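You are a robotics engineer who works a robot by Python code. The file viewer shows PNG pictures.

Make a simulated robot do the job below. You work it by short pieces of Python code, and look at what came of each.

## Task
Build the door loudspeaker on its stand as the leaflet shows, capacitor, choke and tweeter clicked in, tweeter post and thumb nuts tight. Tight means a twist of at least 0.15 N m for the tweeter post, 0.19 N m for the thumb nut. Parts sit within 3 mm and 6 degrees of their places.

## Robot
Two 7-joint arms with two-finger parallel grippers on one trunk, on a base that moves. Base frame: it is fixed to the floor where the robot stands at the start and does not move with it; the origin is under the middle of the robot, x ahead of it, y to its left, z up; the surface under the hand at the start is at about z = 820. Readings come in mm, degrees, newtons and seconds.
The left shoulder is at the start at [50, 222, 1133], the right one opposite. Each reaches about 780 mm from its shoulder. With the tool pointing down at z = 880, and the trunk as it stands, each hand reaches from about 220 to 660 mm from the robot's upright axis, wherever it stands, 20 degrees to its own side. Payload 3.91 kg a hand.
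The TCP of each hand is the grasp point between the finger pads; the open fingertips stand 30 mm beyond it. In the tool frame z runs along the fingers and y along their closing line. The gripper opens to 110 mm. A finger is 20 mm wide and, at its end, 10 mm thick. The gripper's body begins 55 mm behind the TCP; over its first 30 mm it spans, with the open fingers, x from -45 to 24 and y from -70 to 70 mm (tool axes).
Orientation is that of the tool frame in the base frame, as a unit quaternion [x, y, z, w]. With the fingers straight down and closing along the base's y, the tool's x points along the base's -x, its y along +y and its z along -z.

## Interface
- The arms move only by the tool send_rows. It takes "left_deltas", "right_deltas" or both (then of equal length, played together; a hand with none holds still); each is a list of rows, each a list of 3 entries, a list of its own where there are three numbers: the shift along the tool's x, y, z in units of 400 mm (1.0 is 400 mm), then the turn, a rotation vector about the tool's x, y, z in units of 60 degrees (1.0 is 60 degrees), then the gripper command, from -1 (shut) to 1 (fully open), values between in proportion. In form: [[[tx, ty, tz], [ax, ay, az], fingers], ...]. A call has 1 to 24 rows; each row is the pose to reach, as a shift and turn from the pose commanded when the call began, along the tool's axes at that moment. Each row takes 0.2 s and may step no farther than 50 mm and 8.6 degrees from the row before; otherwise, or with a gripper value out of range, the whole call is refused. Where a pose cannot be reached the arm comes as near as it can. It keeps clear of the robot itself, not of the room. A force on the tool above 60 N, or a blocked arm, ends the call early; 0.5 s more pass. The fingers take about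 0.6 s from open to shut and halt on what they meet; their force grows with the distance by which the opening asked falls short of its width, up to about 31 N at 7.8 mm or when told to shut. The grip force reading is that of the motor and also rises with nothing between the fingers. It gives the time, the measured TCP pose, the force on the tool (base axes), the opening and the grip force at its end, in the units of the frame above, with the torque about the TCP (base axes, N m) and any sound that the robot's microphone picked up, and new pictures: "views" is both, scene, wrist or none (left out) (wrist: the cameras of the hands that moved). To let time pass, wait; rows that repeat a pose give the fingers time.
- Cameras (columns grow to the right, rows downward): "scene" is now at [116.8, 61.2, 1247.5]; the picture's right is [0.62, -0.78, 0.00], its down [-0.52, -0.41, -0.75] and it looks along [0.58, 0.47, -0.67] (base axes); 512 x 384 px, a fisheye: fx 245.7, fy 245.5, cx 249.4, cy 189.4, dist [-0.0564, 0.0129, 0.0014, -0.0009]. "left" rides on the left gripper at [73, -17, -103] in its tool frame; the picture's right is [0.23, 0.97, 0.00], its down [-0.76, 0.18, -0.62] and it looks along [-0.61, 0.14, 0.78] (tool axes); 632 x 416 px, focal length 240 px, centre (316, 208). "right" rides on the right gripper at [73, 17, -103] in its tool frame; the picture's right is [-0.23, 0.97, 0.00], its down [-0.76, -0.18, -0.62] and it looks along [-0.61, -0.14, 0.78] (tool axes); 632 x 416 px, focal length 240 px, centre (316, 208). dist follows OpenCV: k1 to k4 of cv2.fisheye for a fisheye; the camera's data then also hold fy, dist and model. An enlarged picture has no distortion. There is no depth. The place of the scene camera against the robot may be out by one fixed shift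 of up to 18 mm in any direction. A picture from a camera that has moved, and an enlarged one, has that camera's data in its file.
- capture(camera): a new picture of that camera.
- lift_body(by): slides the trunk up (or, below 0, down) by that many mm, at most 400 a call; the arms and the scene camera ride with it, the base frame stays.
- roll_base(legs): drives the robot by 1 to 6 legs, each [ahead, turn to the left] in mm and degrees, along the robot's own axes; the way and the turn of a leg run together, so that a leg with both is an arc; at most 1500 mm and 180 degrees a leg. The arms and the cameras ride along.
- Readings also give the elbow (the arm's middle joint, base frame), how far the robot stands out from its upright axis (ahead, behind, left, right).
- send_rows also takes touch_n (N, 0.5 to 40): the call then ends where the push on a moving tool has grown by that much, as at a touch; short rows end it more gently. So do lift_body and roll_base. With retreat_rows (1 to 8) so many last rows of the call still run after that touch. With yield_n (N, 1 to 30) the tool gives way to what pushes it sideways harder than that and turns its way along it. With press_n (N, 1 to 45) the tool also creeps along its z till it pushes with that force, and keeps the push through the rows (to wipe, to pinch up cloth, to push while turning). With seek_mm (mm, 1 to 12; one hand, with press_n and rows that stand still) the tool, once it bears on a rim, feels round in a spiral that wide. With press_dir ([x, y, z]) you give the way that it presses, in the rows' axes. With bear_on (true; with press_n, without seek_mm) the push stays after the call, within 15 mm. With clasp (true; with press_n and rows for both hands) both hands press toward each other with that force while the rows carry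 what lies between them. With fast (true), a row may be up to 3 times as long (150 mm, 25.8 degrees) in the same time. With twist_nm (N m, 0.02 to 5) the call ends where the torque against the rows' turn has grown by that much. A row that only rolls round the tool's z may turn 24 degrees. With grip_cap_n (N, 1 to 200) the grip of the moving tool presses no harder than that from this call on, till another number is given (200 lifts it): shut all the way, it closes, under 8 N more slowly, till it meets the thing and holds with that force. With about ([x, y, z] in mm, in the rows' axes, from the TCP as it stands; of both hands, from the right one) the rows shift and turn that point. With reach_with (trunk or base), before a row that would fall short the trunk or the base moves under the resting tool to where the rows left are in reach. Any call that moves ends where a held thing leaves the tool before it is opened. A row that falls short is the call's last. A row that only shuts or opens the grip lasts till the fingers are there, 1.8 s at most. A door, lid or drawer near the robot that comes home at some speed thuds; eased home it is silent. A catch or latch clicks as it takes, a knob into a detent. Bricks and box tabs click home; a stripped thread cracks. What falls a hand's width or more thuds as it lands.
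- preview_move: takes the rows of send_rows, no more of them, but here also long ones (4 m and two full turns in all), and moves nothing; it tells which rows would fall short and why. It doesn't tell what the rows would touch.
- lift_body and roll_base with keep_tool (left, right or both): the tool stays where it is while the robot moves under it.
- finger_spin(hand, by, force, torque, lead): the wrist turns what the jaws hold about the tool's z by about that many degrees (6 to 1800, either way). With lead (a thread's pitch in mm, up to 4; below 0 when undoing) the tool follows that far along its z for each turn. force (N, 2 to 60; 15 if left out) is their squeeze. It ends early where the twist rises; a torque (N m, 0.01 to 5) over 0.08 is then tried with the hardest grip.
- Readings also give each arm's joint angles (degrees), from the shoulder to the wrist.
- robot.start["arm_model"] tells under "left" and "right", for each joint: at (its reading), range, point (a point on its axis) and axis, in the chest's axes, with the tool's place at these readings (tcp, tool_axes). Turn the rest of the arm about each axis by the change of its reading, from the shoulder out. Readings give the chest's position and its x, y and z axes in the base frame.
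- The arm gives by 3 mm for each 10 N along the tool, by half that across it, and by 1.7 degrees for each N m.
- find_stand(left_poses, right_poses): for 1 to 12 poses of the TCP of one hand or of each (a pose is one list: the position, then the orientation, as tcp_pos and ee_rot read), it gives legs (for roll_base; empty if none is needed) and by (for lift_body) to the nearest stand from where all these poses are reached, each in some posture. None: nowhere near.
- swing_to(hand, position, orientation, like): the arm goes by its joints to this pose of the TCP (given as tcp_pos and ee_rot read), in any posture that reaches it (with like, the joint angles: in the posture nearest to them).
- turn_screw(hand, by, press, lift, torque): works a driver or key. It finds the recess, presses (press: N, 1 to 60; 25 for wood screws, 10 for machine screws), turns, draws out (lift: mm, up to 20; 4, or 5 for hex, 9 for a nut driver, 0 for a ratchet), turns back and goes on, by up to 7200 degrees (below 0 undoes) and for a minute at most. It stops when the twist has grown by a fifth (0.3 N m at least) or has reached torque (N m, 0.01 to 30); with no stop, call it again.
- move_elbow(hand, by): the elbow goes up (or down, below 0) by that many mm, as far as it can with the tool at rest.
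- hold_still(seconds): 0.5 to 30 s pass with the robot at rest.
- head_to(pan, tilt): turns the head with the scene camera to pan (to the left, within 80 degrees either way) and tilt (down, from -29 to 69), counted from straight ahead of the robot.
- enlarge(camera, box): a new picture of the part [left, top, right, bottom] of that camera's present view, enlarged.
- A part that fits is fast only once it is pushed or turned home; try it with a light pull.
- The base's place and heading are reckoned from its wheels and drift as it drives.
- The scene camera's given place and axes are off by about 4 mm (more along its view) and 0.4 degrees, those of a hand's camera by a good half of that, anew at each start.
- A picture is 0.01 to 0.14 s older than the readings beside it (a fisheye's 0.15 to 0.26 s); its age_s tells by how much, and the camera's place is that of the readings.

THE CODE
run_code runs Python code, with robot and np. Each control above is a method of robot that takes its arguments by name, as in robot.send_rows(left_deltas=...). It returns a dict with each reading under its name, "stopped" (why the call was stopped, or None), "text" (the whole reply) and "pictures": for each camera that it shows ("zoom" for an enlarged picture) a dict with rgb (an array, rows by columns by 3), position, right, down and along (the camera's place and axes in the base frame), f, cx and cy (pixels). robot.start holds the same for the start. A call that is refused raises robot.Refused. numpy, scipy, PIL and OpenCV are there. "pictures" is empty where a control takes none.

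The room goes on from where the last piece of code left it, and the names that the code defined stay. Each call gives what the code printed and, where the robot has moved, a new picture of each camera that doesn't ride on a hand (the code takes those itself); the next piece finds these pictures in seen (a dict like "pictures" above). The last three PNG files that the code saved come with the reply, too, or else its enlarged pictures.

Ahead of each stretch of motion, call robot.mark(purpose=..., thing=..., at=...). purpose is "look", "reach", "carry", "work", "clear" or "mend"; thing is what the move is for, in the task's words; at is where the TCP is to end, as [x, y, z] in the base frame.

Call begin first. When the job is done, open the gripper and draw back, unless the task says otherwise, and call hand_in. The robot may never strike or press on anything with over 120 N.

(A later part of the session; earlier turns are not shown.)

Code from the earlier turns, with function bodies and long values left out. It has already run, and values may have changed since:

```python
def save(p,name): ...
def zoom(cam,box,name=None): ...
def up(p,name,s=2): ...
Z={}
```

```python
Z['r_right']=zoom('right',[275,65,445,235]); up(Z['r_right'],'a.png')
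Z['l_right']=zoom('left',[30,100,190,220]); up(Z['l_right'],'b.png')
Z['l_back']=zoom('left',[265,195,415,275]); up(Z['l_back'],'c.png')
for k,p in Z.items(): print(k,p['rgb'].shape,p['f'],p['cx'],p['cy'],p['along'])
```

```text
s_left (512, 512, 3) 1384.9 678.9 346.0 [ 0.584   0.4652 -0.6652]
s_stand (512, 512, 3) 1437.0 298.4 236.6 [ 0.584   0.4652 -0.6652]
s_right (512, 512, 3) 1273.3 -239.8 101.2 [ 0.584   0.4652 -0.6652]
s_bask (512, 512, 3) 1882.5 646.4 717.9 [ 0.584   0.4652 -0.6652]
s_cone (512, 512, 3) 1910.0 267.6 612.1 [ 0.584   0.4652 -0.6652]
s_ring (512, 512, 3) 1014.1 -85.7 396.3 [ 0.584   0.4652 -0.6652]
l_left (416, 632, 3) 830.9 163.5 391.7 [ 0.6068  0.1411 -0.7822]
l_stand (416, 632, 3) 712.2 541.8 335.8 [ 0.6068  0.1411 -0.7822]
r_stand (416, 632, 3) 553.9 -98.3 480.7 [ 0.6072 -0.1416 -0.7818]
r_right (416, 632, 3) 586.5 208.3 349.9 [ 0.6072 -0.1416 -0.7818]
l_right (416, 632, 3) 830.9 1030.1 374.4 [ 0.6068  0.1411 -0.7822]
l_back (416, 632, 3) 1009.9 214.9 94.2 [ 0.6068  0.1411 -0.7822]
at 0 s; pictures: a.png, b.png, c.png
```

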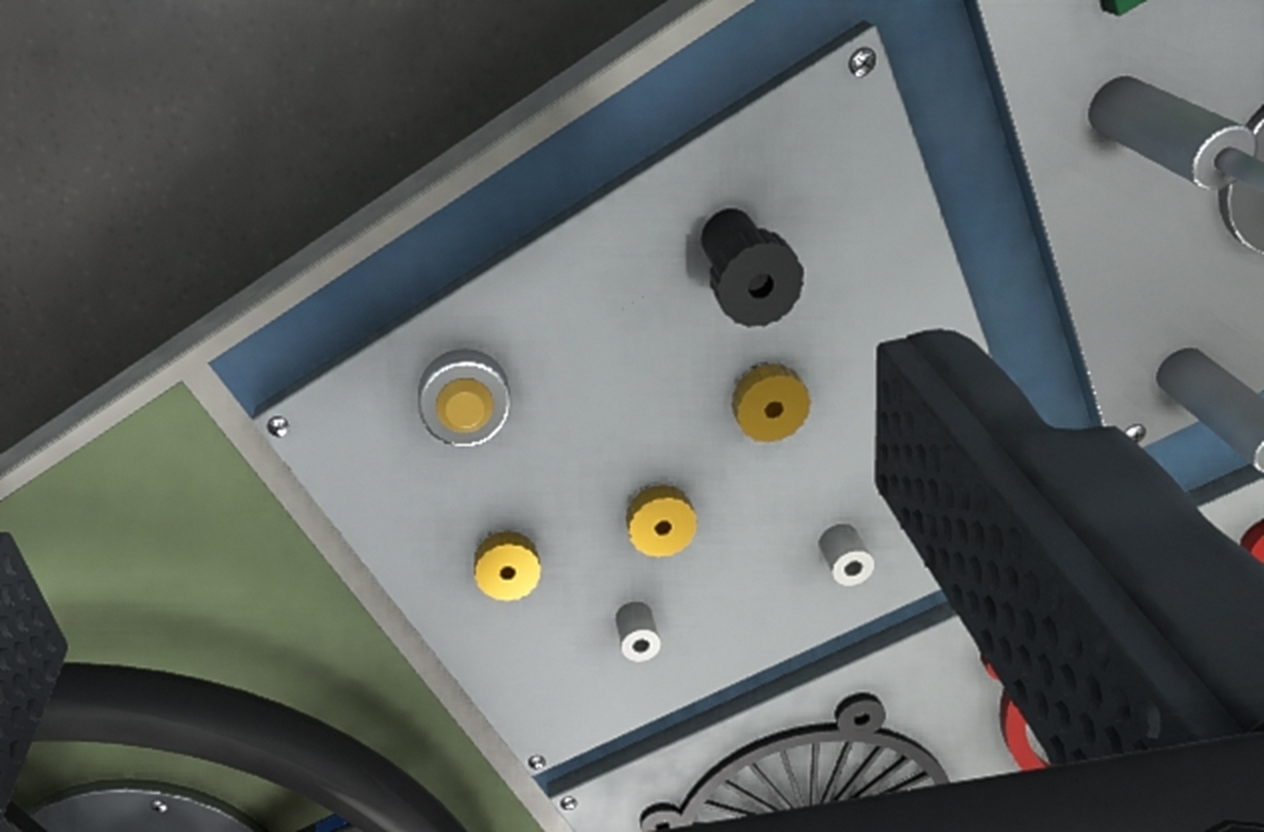

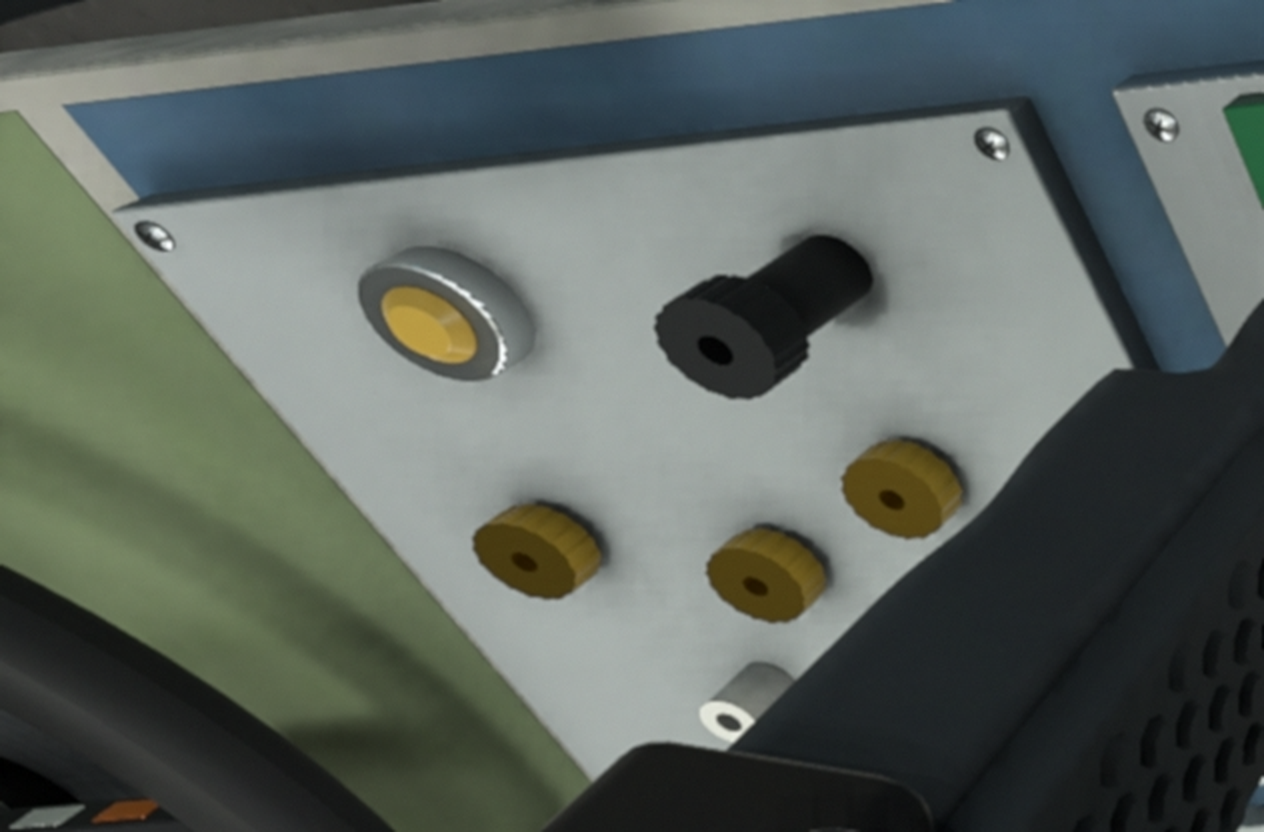

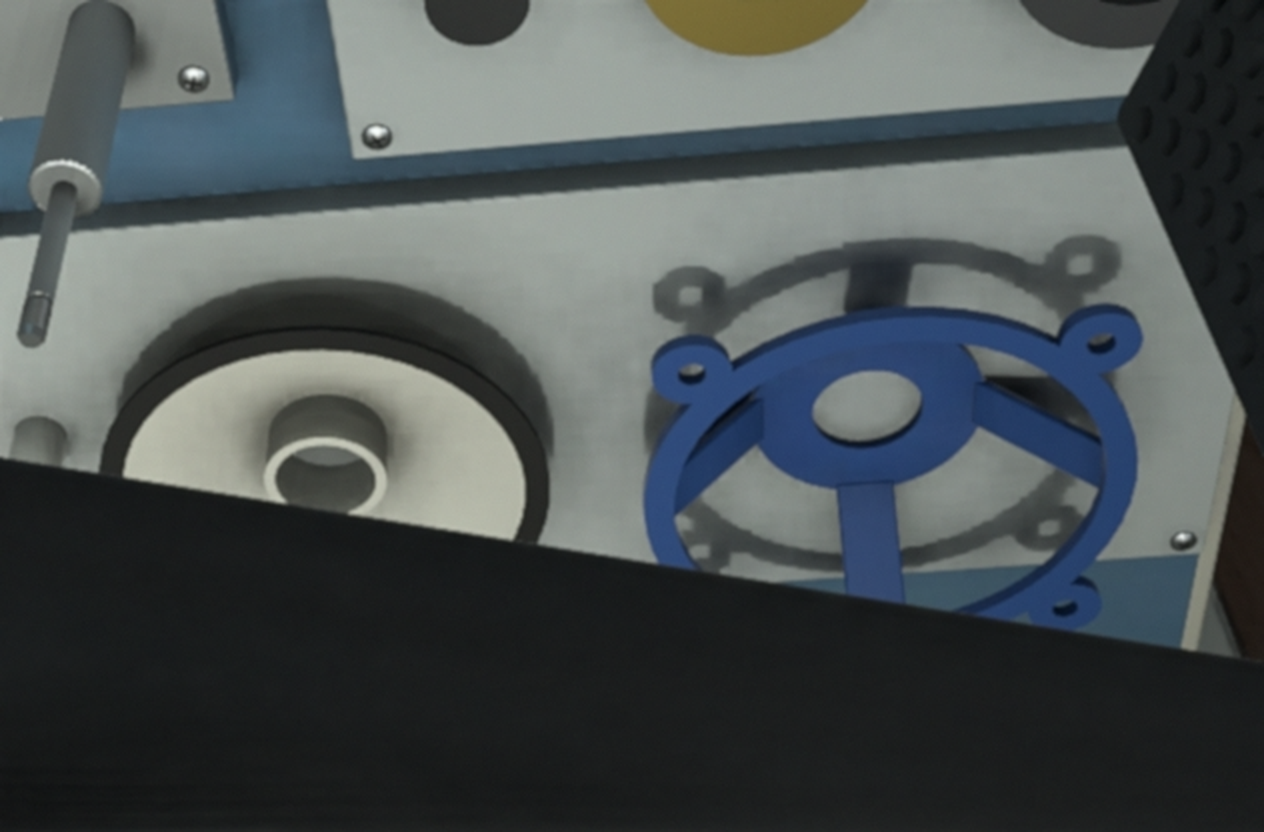

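```python
np.set_printoptions(precision=2,suppress=True,linewidth=160)
def ray(p,u,v,s=2):
    u=(u+0.5)/s-0.5; v=(v+0.5)/s-0.5
    d=np.array(p['along'])+np.array(p['right'])*(u-p['cx'])/p['f']+np.array(p['down'])*(v-p['cy'])/p['f']
    return np.array(p['position'],float),d/np.linalg.norm(d)
def proj(p,X,s=2):
    X=np.asarray(X,float)-np.array(p['position'])
    z=X@np.array(p['along'])
    u=p['cx']+p['f']*(X@np.array(p['right']))/z; v=p['cy']+p['f']*(X@np.array(p['down']))/z
    return np.stack([(u+0.5)*s-0.5,(v+0.5)*s-0.5],-1)
def tri(rays):
    A=np.zeros((3,3));b=np.zeros(3)
    for o,d in rays:
        M=np.eye(3)-np.outer(d,d);A+=M;b+=M@o
    X=np.linalg.solve(A,b)
    return X,[np.linalg.norm(np.cross(X-o,d)) for o,d in rays]
def onz(r,z):
    o,d=r; return o+d*(z-o[2])/d[2]
obs={
'pole':[('s_stand',586,391),('l_stand',641,490),('r_stand',713,474)],
'slotC':[('s_stand',299,738),('l_stand',647,150),('r_stand',734,98)],
'slotL':[('s_stand',537,800),('l_stand',475,168),('r_stand',546,213)],
'scrFL':[('s_stand',72,755),('l_stand',804,82)],
'scrFR':[('s_stand',758,940),('l_stand',313,136),('r_stand',359,274)],
'scrBL':[('s_stand',402,253),('l_stand',916,594)],
'scrBR':[('s_stand',978,376),('r_stand',482,711)],
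'tipFL':[('s_stand',231,166),('l_stand',704,466),('r_stand',1183,234)],
'tipFR':[('s_stand',764,277),('r_stand',668,498)],
'tipBL':[('s_cone',322,459),('l_stand',803,775),('r_stand',1138,615)],
'tipBR':[('s_cone',953,573),('r_stand',712,795)],
'shFL':[('s_stand',252,367),('l_stand',742,371),('r_stand',999,217)],
'shFR':[('s_stand',755,482),('r_stand',567,448)],
'shBL':[('s_stand',444,88),('l_stand',826,668),('r_stand',989,558)],
'shBR':[('s_stand',895,178),('l_stand',506,698),('r_stand',622,725)],
'cap':[('s_left',643,648),('l_left',329,306)],
'choke':[('s_left',850,427),('l_left',365,628)],
'nut0':[('s_left',710,553),('l_left',390,454)],
'coil':[('s_left',411,520),('l_left',591,337)],
'washer':[('s_left',618,408),('l_left',601,585)],
'magnet':[('s_left',324,320),('l_left',916,574)],
'spider':[('s_left',213,573),('l_left',830,254)],
'lscr1':[('s_left',667,915),('l_left',181,76)],
'lscr2':[('s_stand',277,168),('l_left',283,740),('r_stand',1050,497)],
'post':[('s_right',196,488),('r_right',761,284),('l_right',715,350)],
'nut1':[('s_right',256,417),('r_right',774,409),('l_right',891,499)],
'nut2':[('s_right',515,405),('r_right',662,527),('l_right',755,586)],
'nut3':[('s_right',807,519),('r_right',507,572),('l_right',524,561)],
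'tweeter':[('s_right',701,736),('r_right',464,409),('l_right',417,329)],
'sp2':[('s_right',296,186),('r_right',853,568)],
'sp3':[('s_right',669,295),('r_right',641,645),('l_right',728,722)],
'cone':[('s_cone',434,485),('l_back',325,478),('r_stand',997,778)],
'bFR':[('s_bask',635,660),('l_back',691,371)],
'bFL':[('s_bask',186,578),('l_back',1101,340)],
'bBL':[('s_bask',430,368),('l_back',1064,607)],
'gFL':[('s_right',411,39),('r_right',861,718)],
'rscr':[('s_right',968,292),('r_right',537,762)],
}
for k,o in obs.items():
    rs=[ray(Z[n],u,v) for n,u,v in o]
    X,e=tri(rs)
    h=[r for r,(n,_,_) in zip(rs,o) if n[0]!='s']
    print(k,X,np.array(e), tri(h) if len(h)>1 else '')
```

```text
pole [477.85 347.45 860.79] [3.45 1.31 2.34] (array([479.62, 346.19, 860.03]), [np.float64(0.21686517596814175), np.float64(0.21686517596832824)])
slotC [382.01 341.04 839.98] [4.14 1.7  2.85] (array([383.81, 339.53, 839.74]), [np.float64(0.8252872020468658), np.float64(0.8252872020468023)])
slotL [397.91 295.25 840.41] [3.65 1.5  2.75] (array([399.43, 293.9 , 840.62]), [np.float64(1.1042514918645137), np.float64(1.1042514918644086)])
scrFL [354.62 379.3  833.73] [2.63 2.63] 
scrFR [403.66 248.02 829.91] [3.11 1.36 2.5 ] (array([404.84, 246.99, 830.64]), [np.float64(1.191642767099457), np.float64(1.1916427670993275)])
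scrBL [513.64 434.45 835.88] [2.23 2.23] 
scrBR [571.44 309.83 822.03] [1.04 1.04] 
tipFL [414.16 378.65 939.42] [4.02 1.83 2.74] (array([416.21, 377.14, 938.16]), [np.float64(0.4337065157129625), np.float64(0.43370651571295893)])
tipFR [452.23 288.69 932.51] [1.95 1.95] 
tipBL [508.21 411.49 939.54] [3.3  1.3  2.64] (array([510.35, 410.54, 937.86]), [np.float64(0.7196289773283786), np.float64(0.7196289773284513)])
tipBR [545.3  320.1  935.42] [1.93 1.93] 
shFL [414.34 378.78 891.9 ] [4.01 1.48 2.85] (array([416.29, 377.34, 890.85]), [np.float64(0.5275135775321618), np.float64(0.5275135775320423)])
shFR [452.6  289.16 883.6 ] [1.41 1.41] 
shBL [508.24 411.37 892.64] [3.49 1.02 2.66] (array([510.42, 410.37, 890.95]), [np.float64(0.2061038619930215), np.float64(0.206103861993017)])
shBR [541.12 316.33 893.67] [2.5  0.94 1.72] (array([542.58, 315.35, 893.12]), [np.float64(0.010678016260607366), np.float64(0.010678016260565157)])
cap [376.32 462.02 859.22] [2.71 2.71] 
choke [464.97 492.51 853.39] [2.57 2.57] 
nut0 [415.21 487.02 848.6 ] [2.76 2.76] 
coil [364.15 520.52 873.08] [2.96 2.96] 
washer [442.94 553.57 843.82] [2.59 2.59] 
magnet [415.74 631.64 851.69] [3.2 3.2] 
spider [343.34 577.78 841.97] [2.94 2.94] 
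lscr1 [340.73 419.12 833.53] [2.97 2.97] 
lscr2 [525.47 482.69 830.42] [4.3  1.87 2.74] (array([527.97, 481.73, 828.89]), [np.float64(0.3556905162240389), np.float64(0.35569051622408726)])
post [458.84 165.   879.18] [1.68 1.6  0.82] (array([459.15, 164.82, 880.33]), [np.float64(0.8909908392877265), np.float64(0.8909908392874765)])
nut1 [516.7  174.11 845.35] [1.54 1.57 0.72] (array([516.86, 173.99, 846.51]), [np.float64(0.9009756868577907), np.float64(0.9009756868577502)])
nut2 [554.54 131.91 845.52] [1.12 1.3  0.54] (array([554.23, 132.21, 846.89]), [np.float64(0.7258406268275328), np.float64(0.7258406268275454)])
nut3 [560.66  72.21 845.32] [1.33 2.01 0.77] (array([559.32,  73.69, 847.84]), [np.float64(1.0647616558634259), np.float64(1.0647616558634376)])
tweeter [491.94  69.83 845.85] [1.47 2.46 1.17] (array([491.12,  71.22, 848.58]), [np.float64(1.53535395730077), np.float64(1.5353539573009525)])
sp2 [590.14 200.96 845.32] [0.27 0.27] 
sp3 [601.2  117.63 852.29] [1.04 1.33 0.43] (array([600.28, 118.38, 853.99]), [np.float64(0.6296228730048972), np.float64(0.6296228730048407)])
cone [627.58 490.16 850.64] [3.02 1.74 2.41] (array([629.95, 489.71, 848.99]), [np.float64(1.223111205777685), np.float64(1.2231112057776017)])
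bFR [546.5  566.2  872.83] [2.01 2.01] 
bFL [512.54 658.94 873.88] [2.73 2.73] 
bBL [605.15 690.32 874.7 ] [2.67 2.67] 
gFL [675.67 207.13 834.56] [0.27 0.27] 
rscr [676.8   66.28 826.18] [1.31 1.31]
at 0 s; pictures: none, as the robot has not moved
```

```python
Z['s_lhand']=zoom('scene',[60,0,190,130]); up(Z['s_lhand'],'a.png')
Z['s_rhand']=zoom('scene',[320,0,500,190]); up(Z['s_rhand'],'b.png')
ps=robot.capture(camera='scene')['pictures']['scene']; up(ps,'c.png',2.5)
print({k:v for k,v in ps.items() if k!='rgb'})
```

```text
{'position': array([ 116.8,   61.2, 1247.5]), 'right': array([ 0.62, -0.78,  0.  ]), 'down': array([-0.52, -0.41, -0.75]), 'along': array([ 0.58,  0.47, -0.67]), 'f': 245.7, 'cx': 249.4, 'cy': 189.4, 'fy': 245.5, 'dist': array([-0.06,  0.01,  0.  , -0.  ]), 'model': 'fisheye', 'age_s': 0.2}
at 0 s; pictures: a.png, b.png, c.png
```

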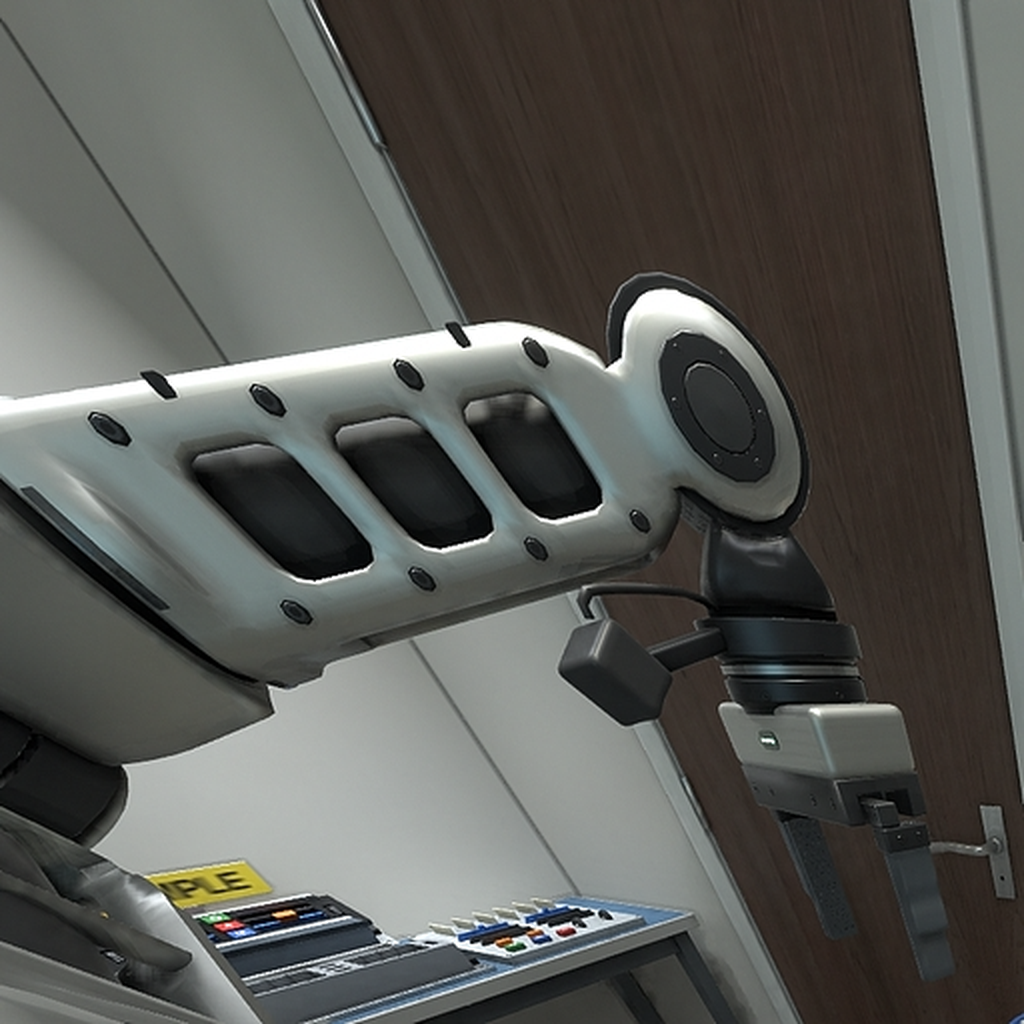

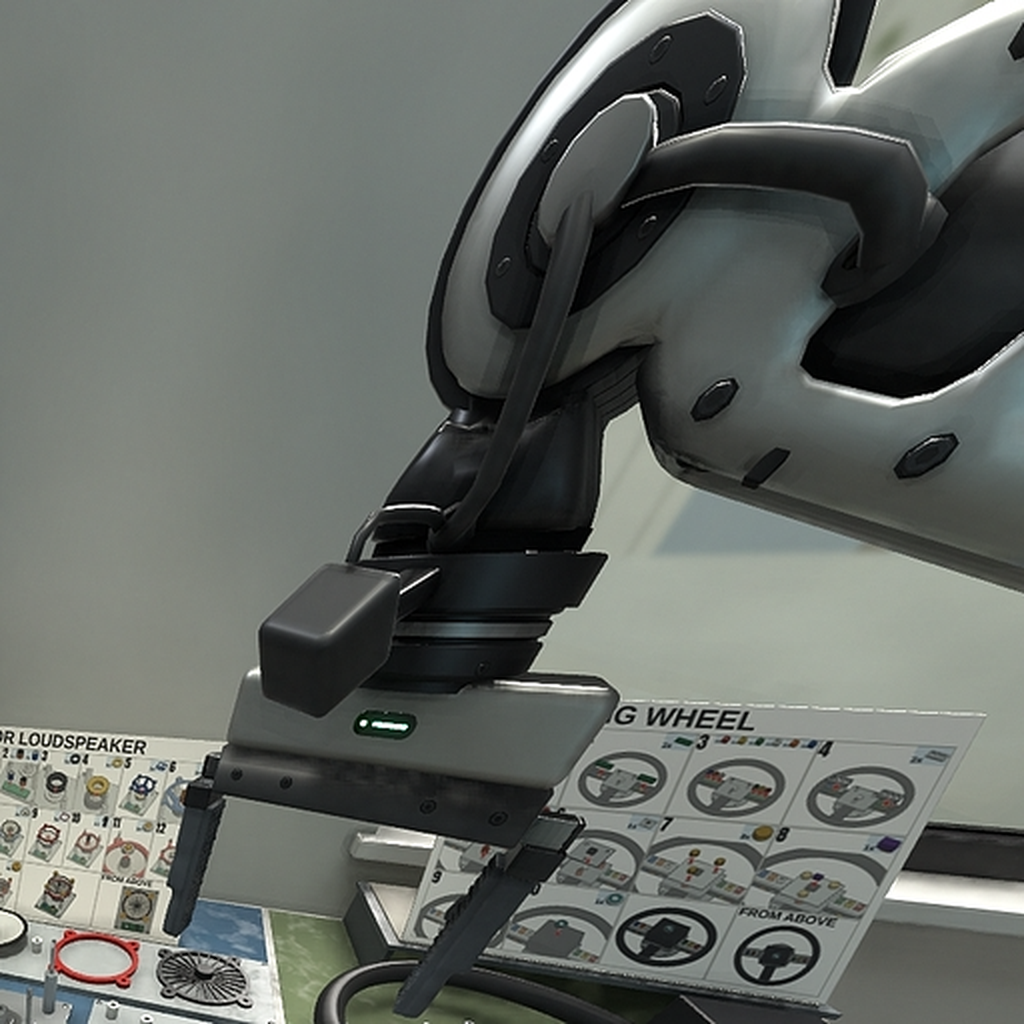

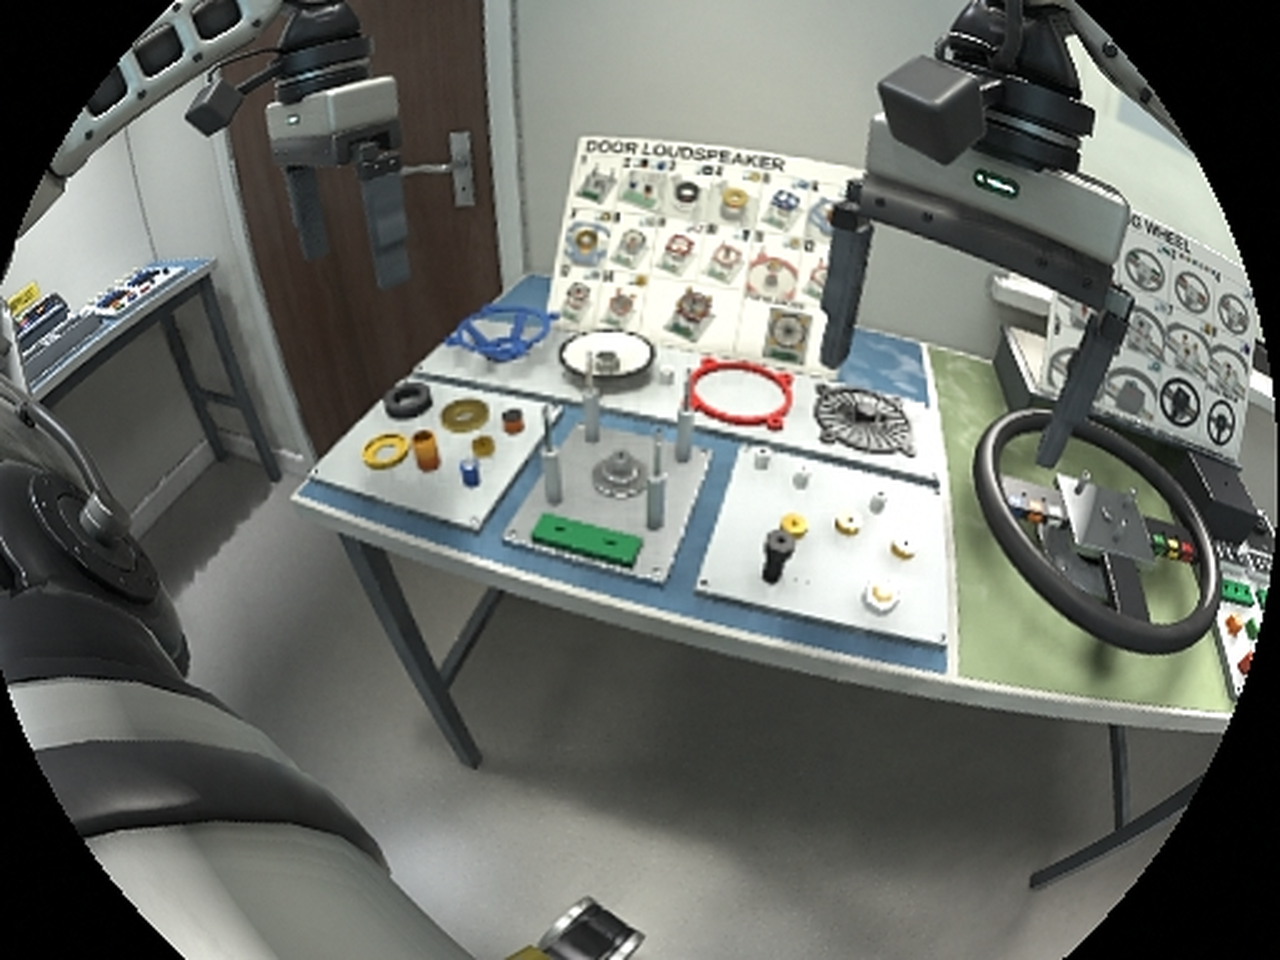

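```python
import cv2
from scipy.spatial.transform import Rotation as Rot
def fray(p,u,v,s=1):
    u=(u+0.5)/s-0.5; v=(v+0.5)/s-0.5
    K=np.array([[p['f'],0,p['cx']],[0,p['fy'],p['cy']],[0,0,1.]])
    x,y=cv2.fisheye.undistortPoints(np.array([[[u,v]]],float),K,np.array(p['dist'],float)).ravel()
    d=np.array(p['along'])+np.array(p['right'])*x+np.array(p['down'])*y
    return np.array(p['position'],float),d/np.linalg.norm(d)
th=np.radians(19.3); nv=np.array([np.cos(th),np.sin(th),0]); tv=np.array([-np.sin(th),np.cos(th),0])
def nt(X): return np.array([X@nv,X@tv,X[2]])
for name,u,v,z in [('legFL',475,765,0),('legFR',1035,882,0),('cornerFL',293,495,820),('edge',950,680,820),('wheel',600,930,60),('leafBL',553,335,820),('leafBR',838,385,820),('otherleg',277,480,0),('othercorner',215,262,820)]:
    X=onz(fray(ps,u,v,2.5),z); print(name,X,nt(X))
X=onz(ray(Z['s_ring'],578,470),822); print('leaf BR',X,nt(X))
for k,(n_,u,v,z) in dict(ring=('s_ring',232,510,837),grille=('s_ring',690,567,850),sp0=('s_cone',817,568,850),sp1=('s_right',115,110,850)).items():
    X=onz(ray(Z[n_],u,v),z); print(k,X,nt(X))
def Rdown(yaw):  # tool pointing down, camera on the side opposite to heading yaw
    return Rot.from_euler('z',yaw,degrees=True)*Rot.from_quat([0,1,0,0])
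q=list(Rdown(19.3).as_quat())
L=[[376,462,875],[415,632,870],[343,578,865],[560,628,890],[630,490,870],[630,490,960],[480,346,880],[480,346,1010],[384,340,880],[510,410,970],[416,377,970]]
R=[[491,71,865],[459,165,900],[560,73,870],[690,320,865],[735,165,870],[735,165,960],[480,346,900],[480,346,1010],[543,316,970],[510,410,970],[416,377,970]]
print(robot.find_stand(left_poses=[p+q for p in L],right_poses=[p+q for p in R]))
```

```text
legFL [275.44 598.24   0.  ] [457.68 473.58   0.  ]
legFR [ 714.01 -631.29    0.  ] [ 465.23 -831.8     0.  ]
cornerFL [229.97 632.31 820.  ] [426.03 520.77 820.  ]
edge [458.48 -24.5  820.  ] [ 424.62 -174.66  820.  ]
wheel [162.4  153.54  60.  ] [204.02  91.24  60.  ]
leafBL [665.73 630.86 820.  ] [836.83 375.37 820.  ]
leafBR [811.37 248.24 820.  ] [847.82 -33.88 820.  ]
otherleg [ 439.96 1854.66    0.  ] [1028.23 1605.01    0.  ]
othercorner [ 477.73 1784.18  820.  ] [1040.58 1526.01  820.  ]
leaf BR [815.47 250.05 822.  ] [852.28 -33.53 822.  ]
ring [687.86 330.26 837.  ] [758.35  84.35 837.  ]
grille [735.95 183.76 850.  ] [755.33 -69.81 850.  ]
sp0 [649.41 415.76 850.  ] [750.33 177.76 850.  ]
sp1 [583.08 246.79 850.  ] [631.88  40.21 850.  ]
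{'stopped': None, 'text': 'legs: [[0.0, 33.7], [270.4, 0.0], [0.0, -3.7]]\nby: 100.0', 'legs': [[0.0, 33.7], [270.4, 0.0], [0.0, -3.7]], 'by': 100.0, 'pictures': {}}
at 0 s; pictures: scene
```

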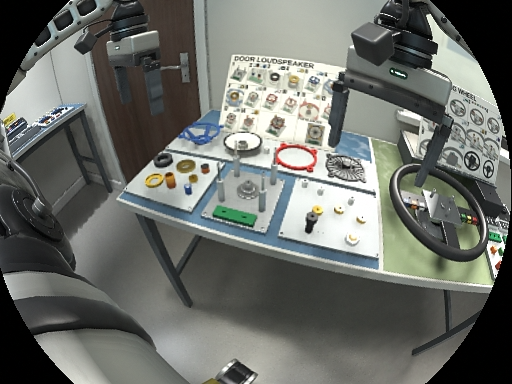

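```python
def sim(legs,x=0,y=3.8,h=-0.2):
    h=np.radians(h)
    for s,a in legs:
        a=np.radians(a)
        c=s if abs(a)<1e-6 else 2*s/a*np.sin(a/2)
        x+=c*np.cos(h+a/2); y+=c*np.sin(h+a/2); h+=a
    return x,y,np.degrees(h)
from scipy.optimize import least_squares
tgt=190*nv+140*tv
s=least_squares(lambda p:np.array(sim([[30,p[0]],[p[1],0],[30,19.5-p[0]]])[:2])-tgt[:2],[60,180]).x
legs=[[30,float(s[0])],[float(s[1]),0],[30,float(19.5-s[0])]]; print(legs,sim(legs))
robot.mark(purpose='reach',thing='loudspeaker stand and its parts',at=[271.0,712.0,1128.0])
r=robot.roll_base(legs=legs); print(r['text'])
robot.mark(purpose='look',thing='loudspeaker stand and its parts',at=[float(v) for v in r['left_tcp_pos']])
r=robot.head_to(pan=4,tilt=46); print(r['text'])
```

```text
[[30, 61.55673871061318], [179.58745030550108, 0], [30, -42.05673871061318]] (np.float64(133.05016582096238), np.float64(194.92986783716447), np.float64(19.299999999999997))
clock: 6.4
left_tcp_pos: [266.6, 712.9, 1128.8]
left_ee_rot: [-0.171, 0.985, 0.0, 0.0]
left_wrist_force: [-0.2, -0.3, 0.1]
left_torque: [0.01, 0.04, -0.03]
left_grip_width: 110.0
left_gripper_force: 0.1
left_joint angles: [21.2, 110.2, 0.3, 106.3, 115.2, -105.1, 15.9]
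left_elbow: [-3.8, 678.6, 1235.9]
right_tcp_pos: [479.0, 402.6, 1118.8]
right_ee_rot: [-0.171, 0.985, 0.0, 0.0]
right_wrist_force: [-0.1, -0.4, -0.1]
right_torque: [-0.02, 0.01, 0.0]
right_grip_width: 109.8
right_gripper_force: 0.0
right_joint angles: [104.5, -2.9, -73.6, 74.5, -79.6, 108.6, -98.7]
right_elbow: [510.4, 130.9, 1212.0]
trunk travel left (down, up): [-375.0, 107.0]
robot x, y, heading: [131.3, 192.8, 19.9]
stands out: [441.0, 293.0, 567.0, 293.0]
chest position: [132.8, 195.5, 1132.4]
chest axes: [[0.9412, 0.3378, 0.0001], [-0.3378, 0.9412, 0.0001], [0.0, -0.0002, 1.0]]
head pan, tilt: [38.5, 41.7]
clock: 7.8
left_tcp_pos: [266.9, 713.1, 1128.6]
left_ee_rot: [-0.171, 0.985, 0.0, 0.0]
left_wrist_force: [-0.2, -0.8, -0.1]
left_torque: [-0.01, -0.01, 0.03]
left_grip_width: 110.0
left_gripper_force: 0.1
left_joint angles: [21.1, 110.2, 0.3, 106.3, 115.2, -105.1, 15.9]
left_elbow: [-3.8, 678.6, 1235.9]
right_tcp_pos: [479.2, 402.6, 1118.7]
right_ee_rot: [-0.171, 0.985, 0.0, 0.0]
right_wrist_force: [0.5, 0.1, 0.4]
right_torque: [-0.03, -0.02, 0.0]
right_grip_width: 109.8
right_gripper_force: 0.0
right_joint angles: [104.5, -2.9, -73.6, 74.5, -79.6, 108.6, -98.7]
right_elbow: [510.4, 130.9, 1212.0]
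trunk travel left (down, up): [-375.0, 107.0]
robot x, y, heading: [131.4, 192.8, 19.9]
stands out: [441.0, 293.0, 567.0, 293.0]
chest position: [132.9, 195.6, 1132.4]
chest axes: [[0.9413, 0.3375, 0.0], [-0.3375, 0.9413, 0.0], [0.0, 0.0, 1.0]]
head pan, tilt: [3.9, 46.0]
at 8 s; pictures: scene
```

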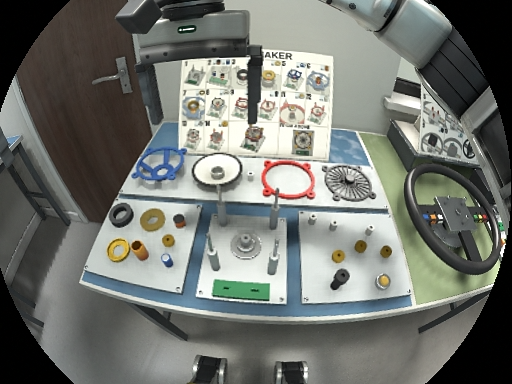

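```python
Z0=dict(Z); obs0=dict(obs)
last=r
up(zoom('scene',[280,55,340,125]),'a.png')
up(zoom('scene',[178,55,248,125]),'b.png')
Z['s2_stand']=zoom('scene',[188,180,303,310]); up(Z['s2_stand'],'c.png')
print({k:v for k,v in Z['s2_stand'].items() if k!='rgb'})
```

```text
{'position': array([ 256.2,  245.4, 1240.3]), 'right': array([ 0.4 , -0.92,  0.  ]), 'down': array([-0.66, -0.29, -0.69]), 'along': array([ 0.64,  0.28, -0.72]), 'f': 855.2, 'cx': 272.1, 'cy': 33.2, 'age_s': 0.212}
at 8 s; pictures: a.png, b.png, c.png
```

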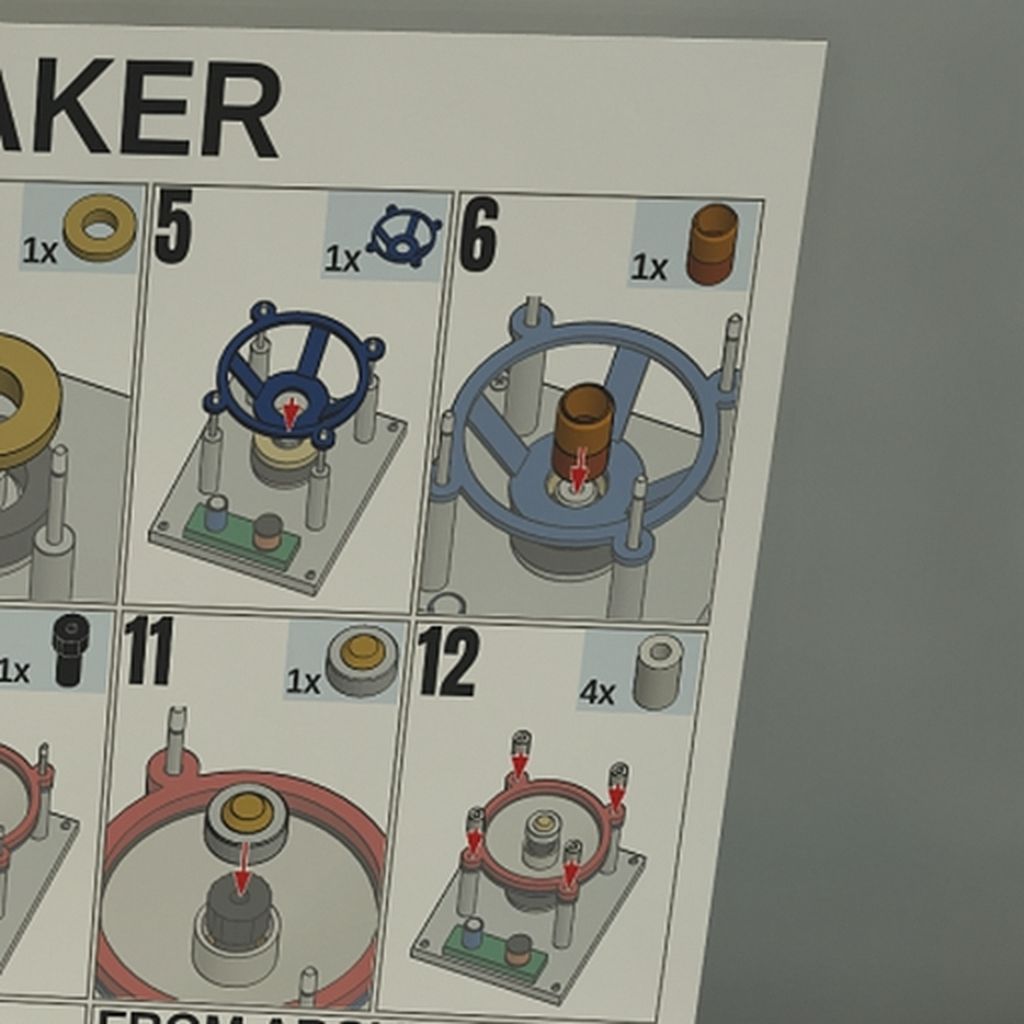

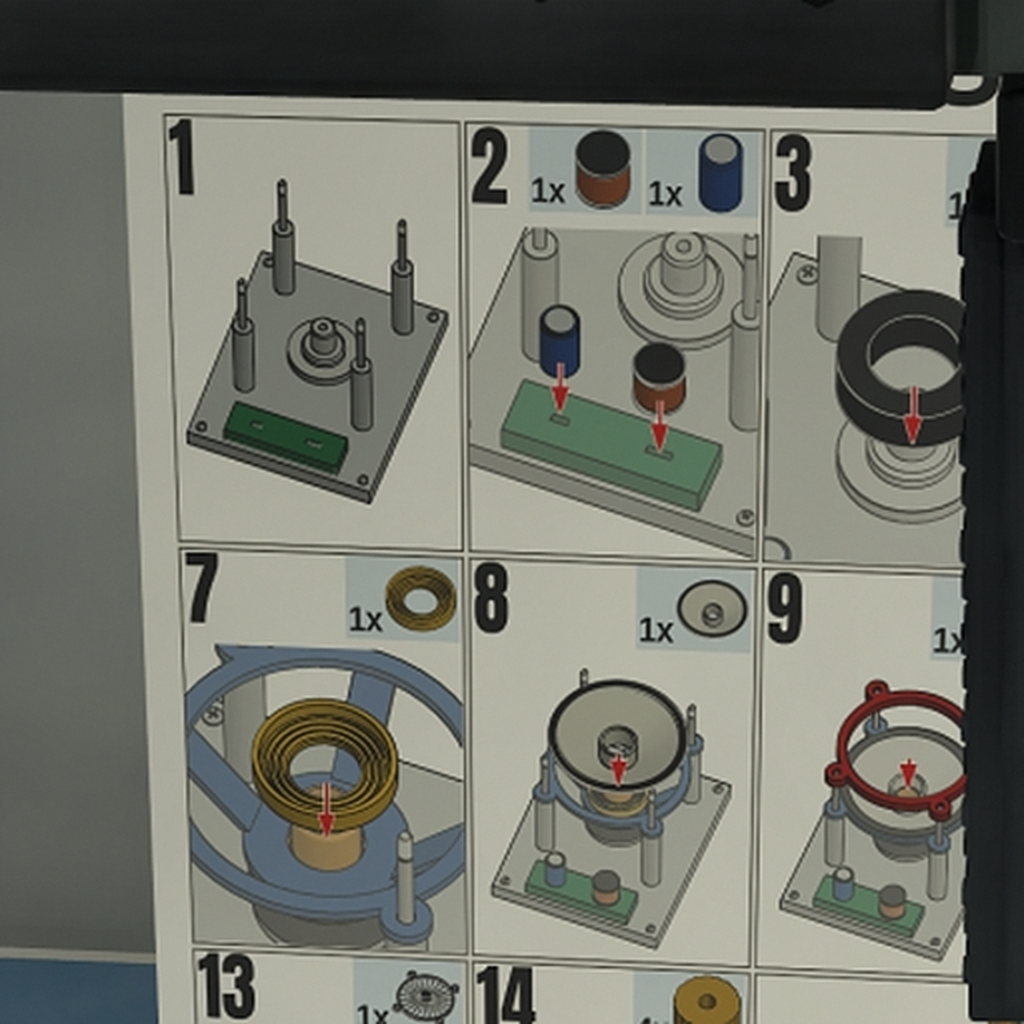

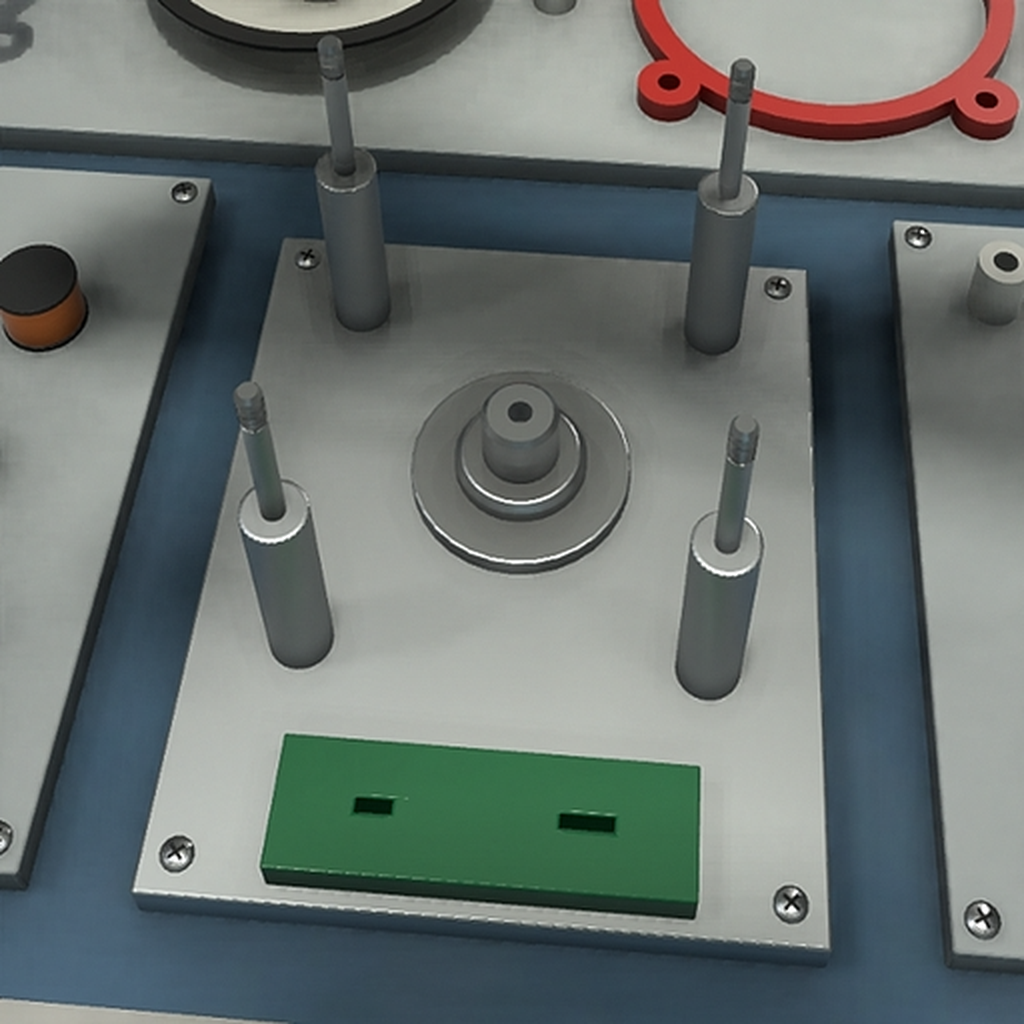

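```python
pl=robot.capture(camera='left')['pictures']['left']; up(pl,'a.png',2)
pr=robot.capture(camera='right')['pictures']['right']; up(pr,'b.png',2)
Z['s2_left']=zoom('scene',[85,185,205,305]); up(Z['s2_left'],'c.png')
```

```text
at 8 s; pictures: a.png, b.png, c.png
```

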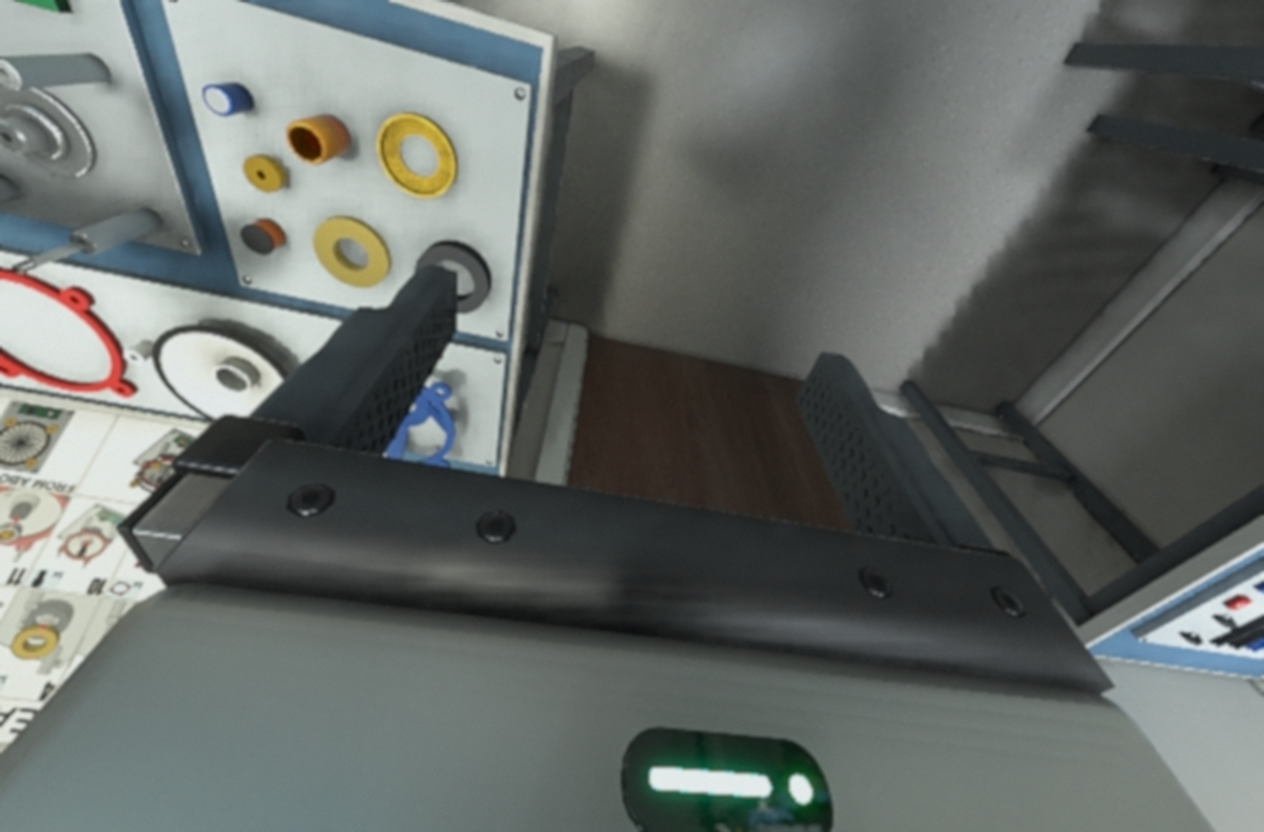

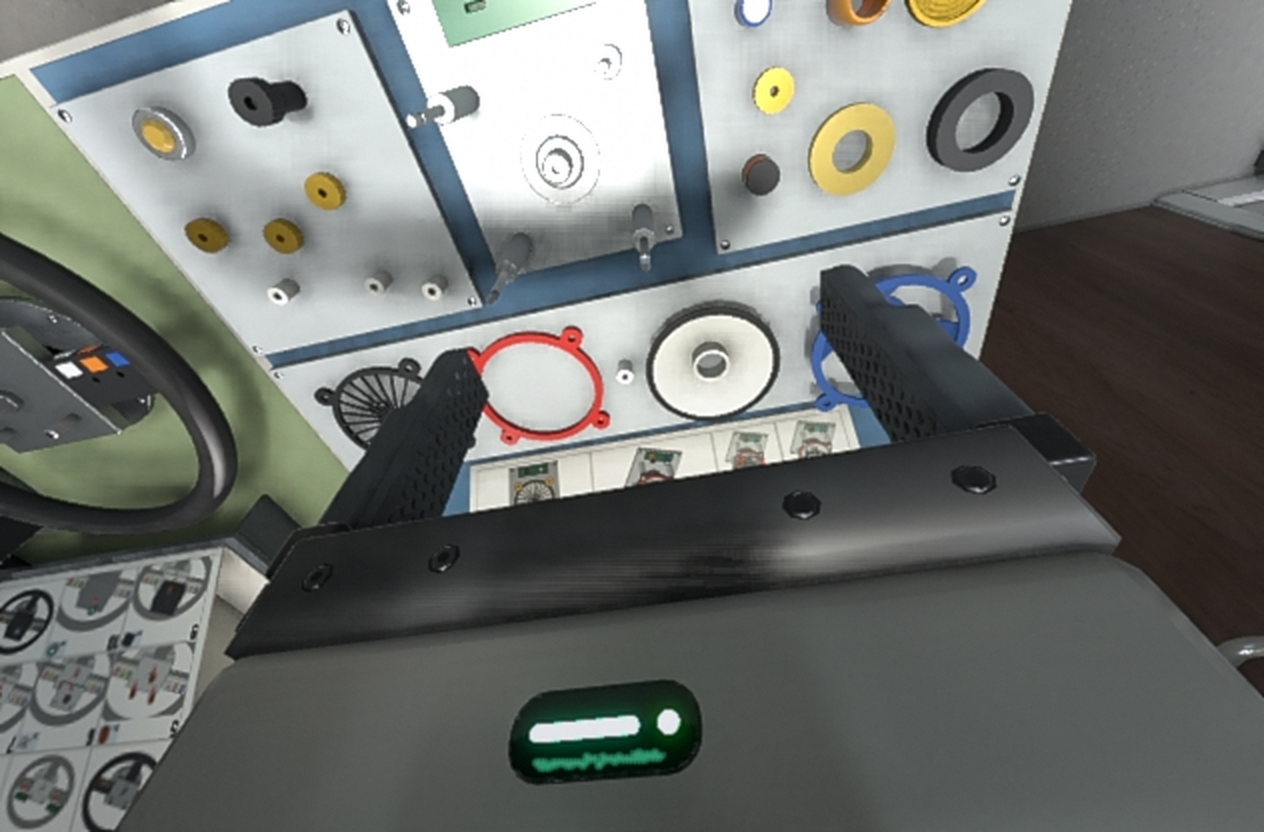

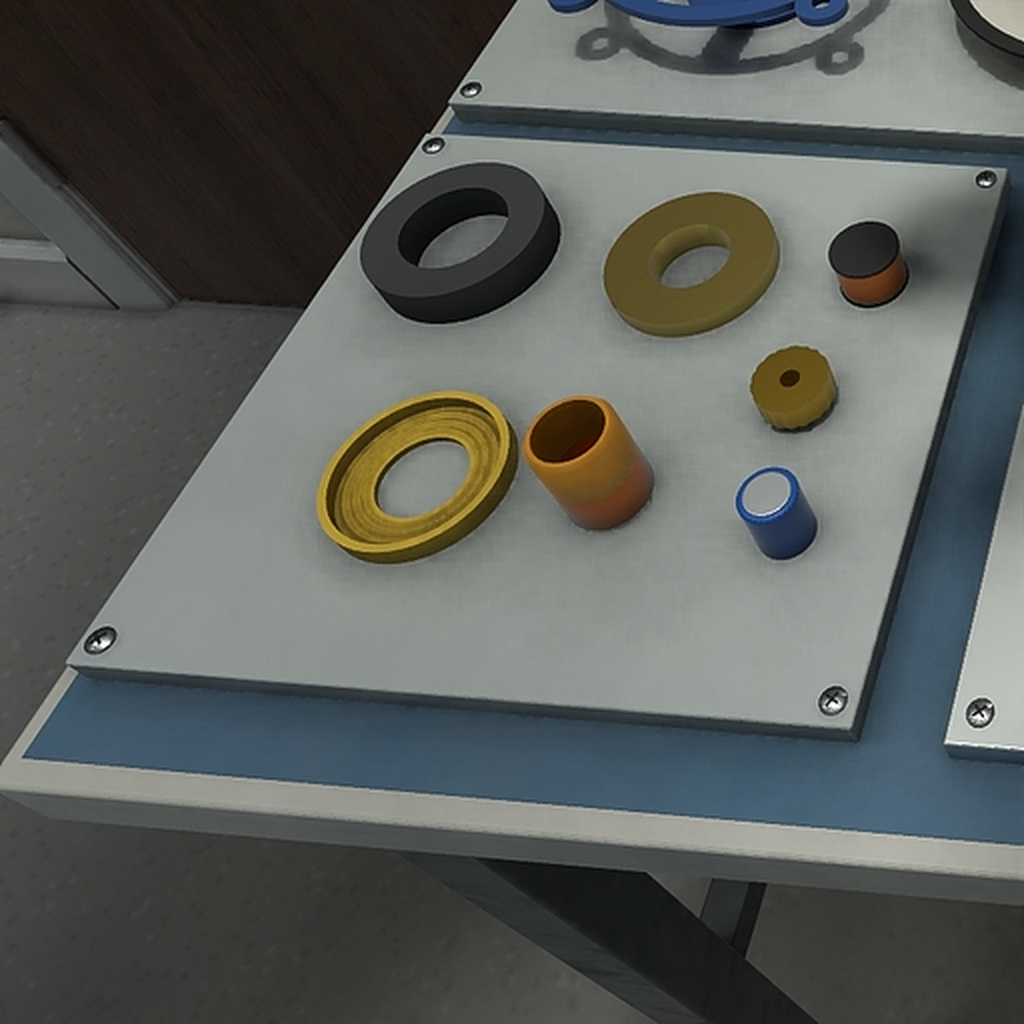

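```python
Z['r2_left']=zoom('right',[345,0,535,130]); up(Z['r2_left'],'a.png')
Z['r2_right']=zoom('right',[15,0,255,195]); up(Z['r2_right'],'b.png')
Z['r2_back']=zoom('right',[215,100,415,232]); up(Z['r2_back'],'c.png')
```

```text
at 8 s; pictures: a.png, b.png, c.png
```

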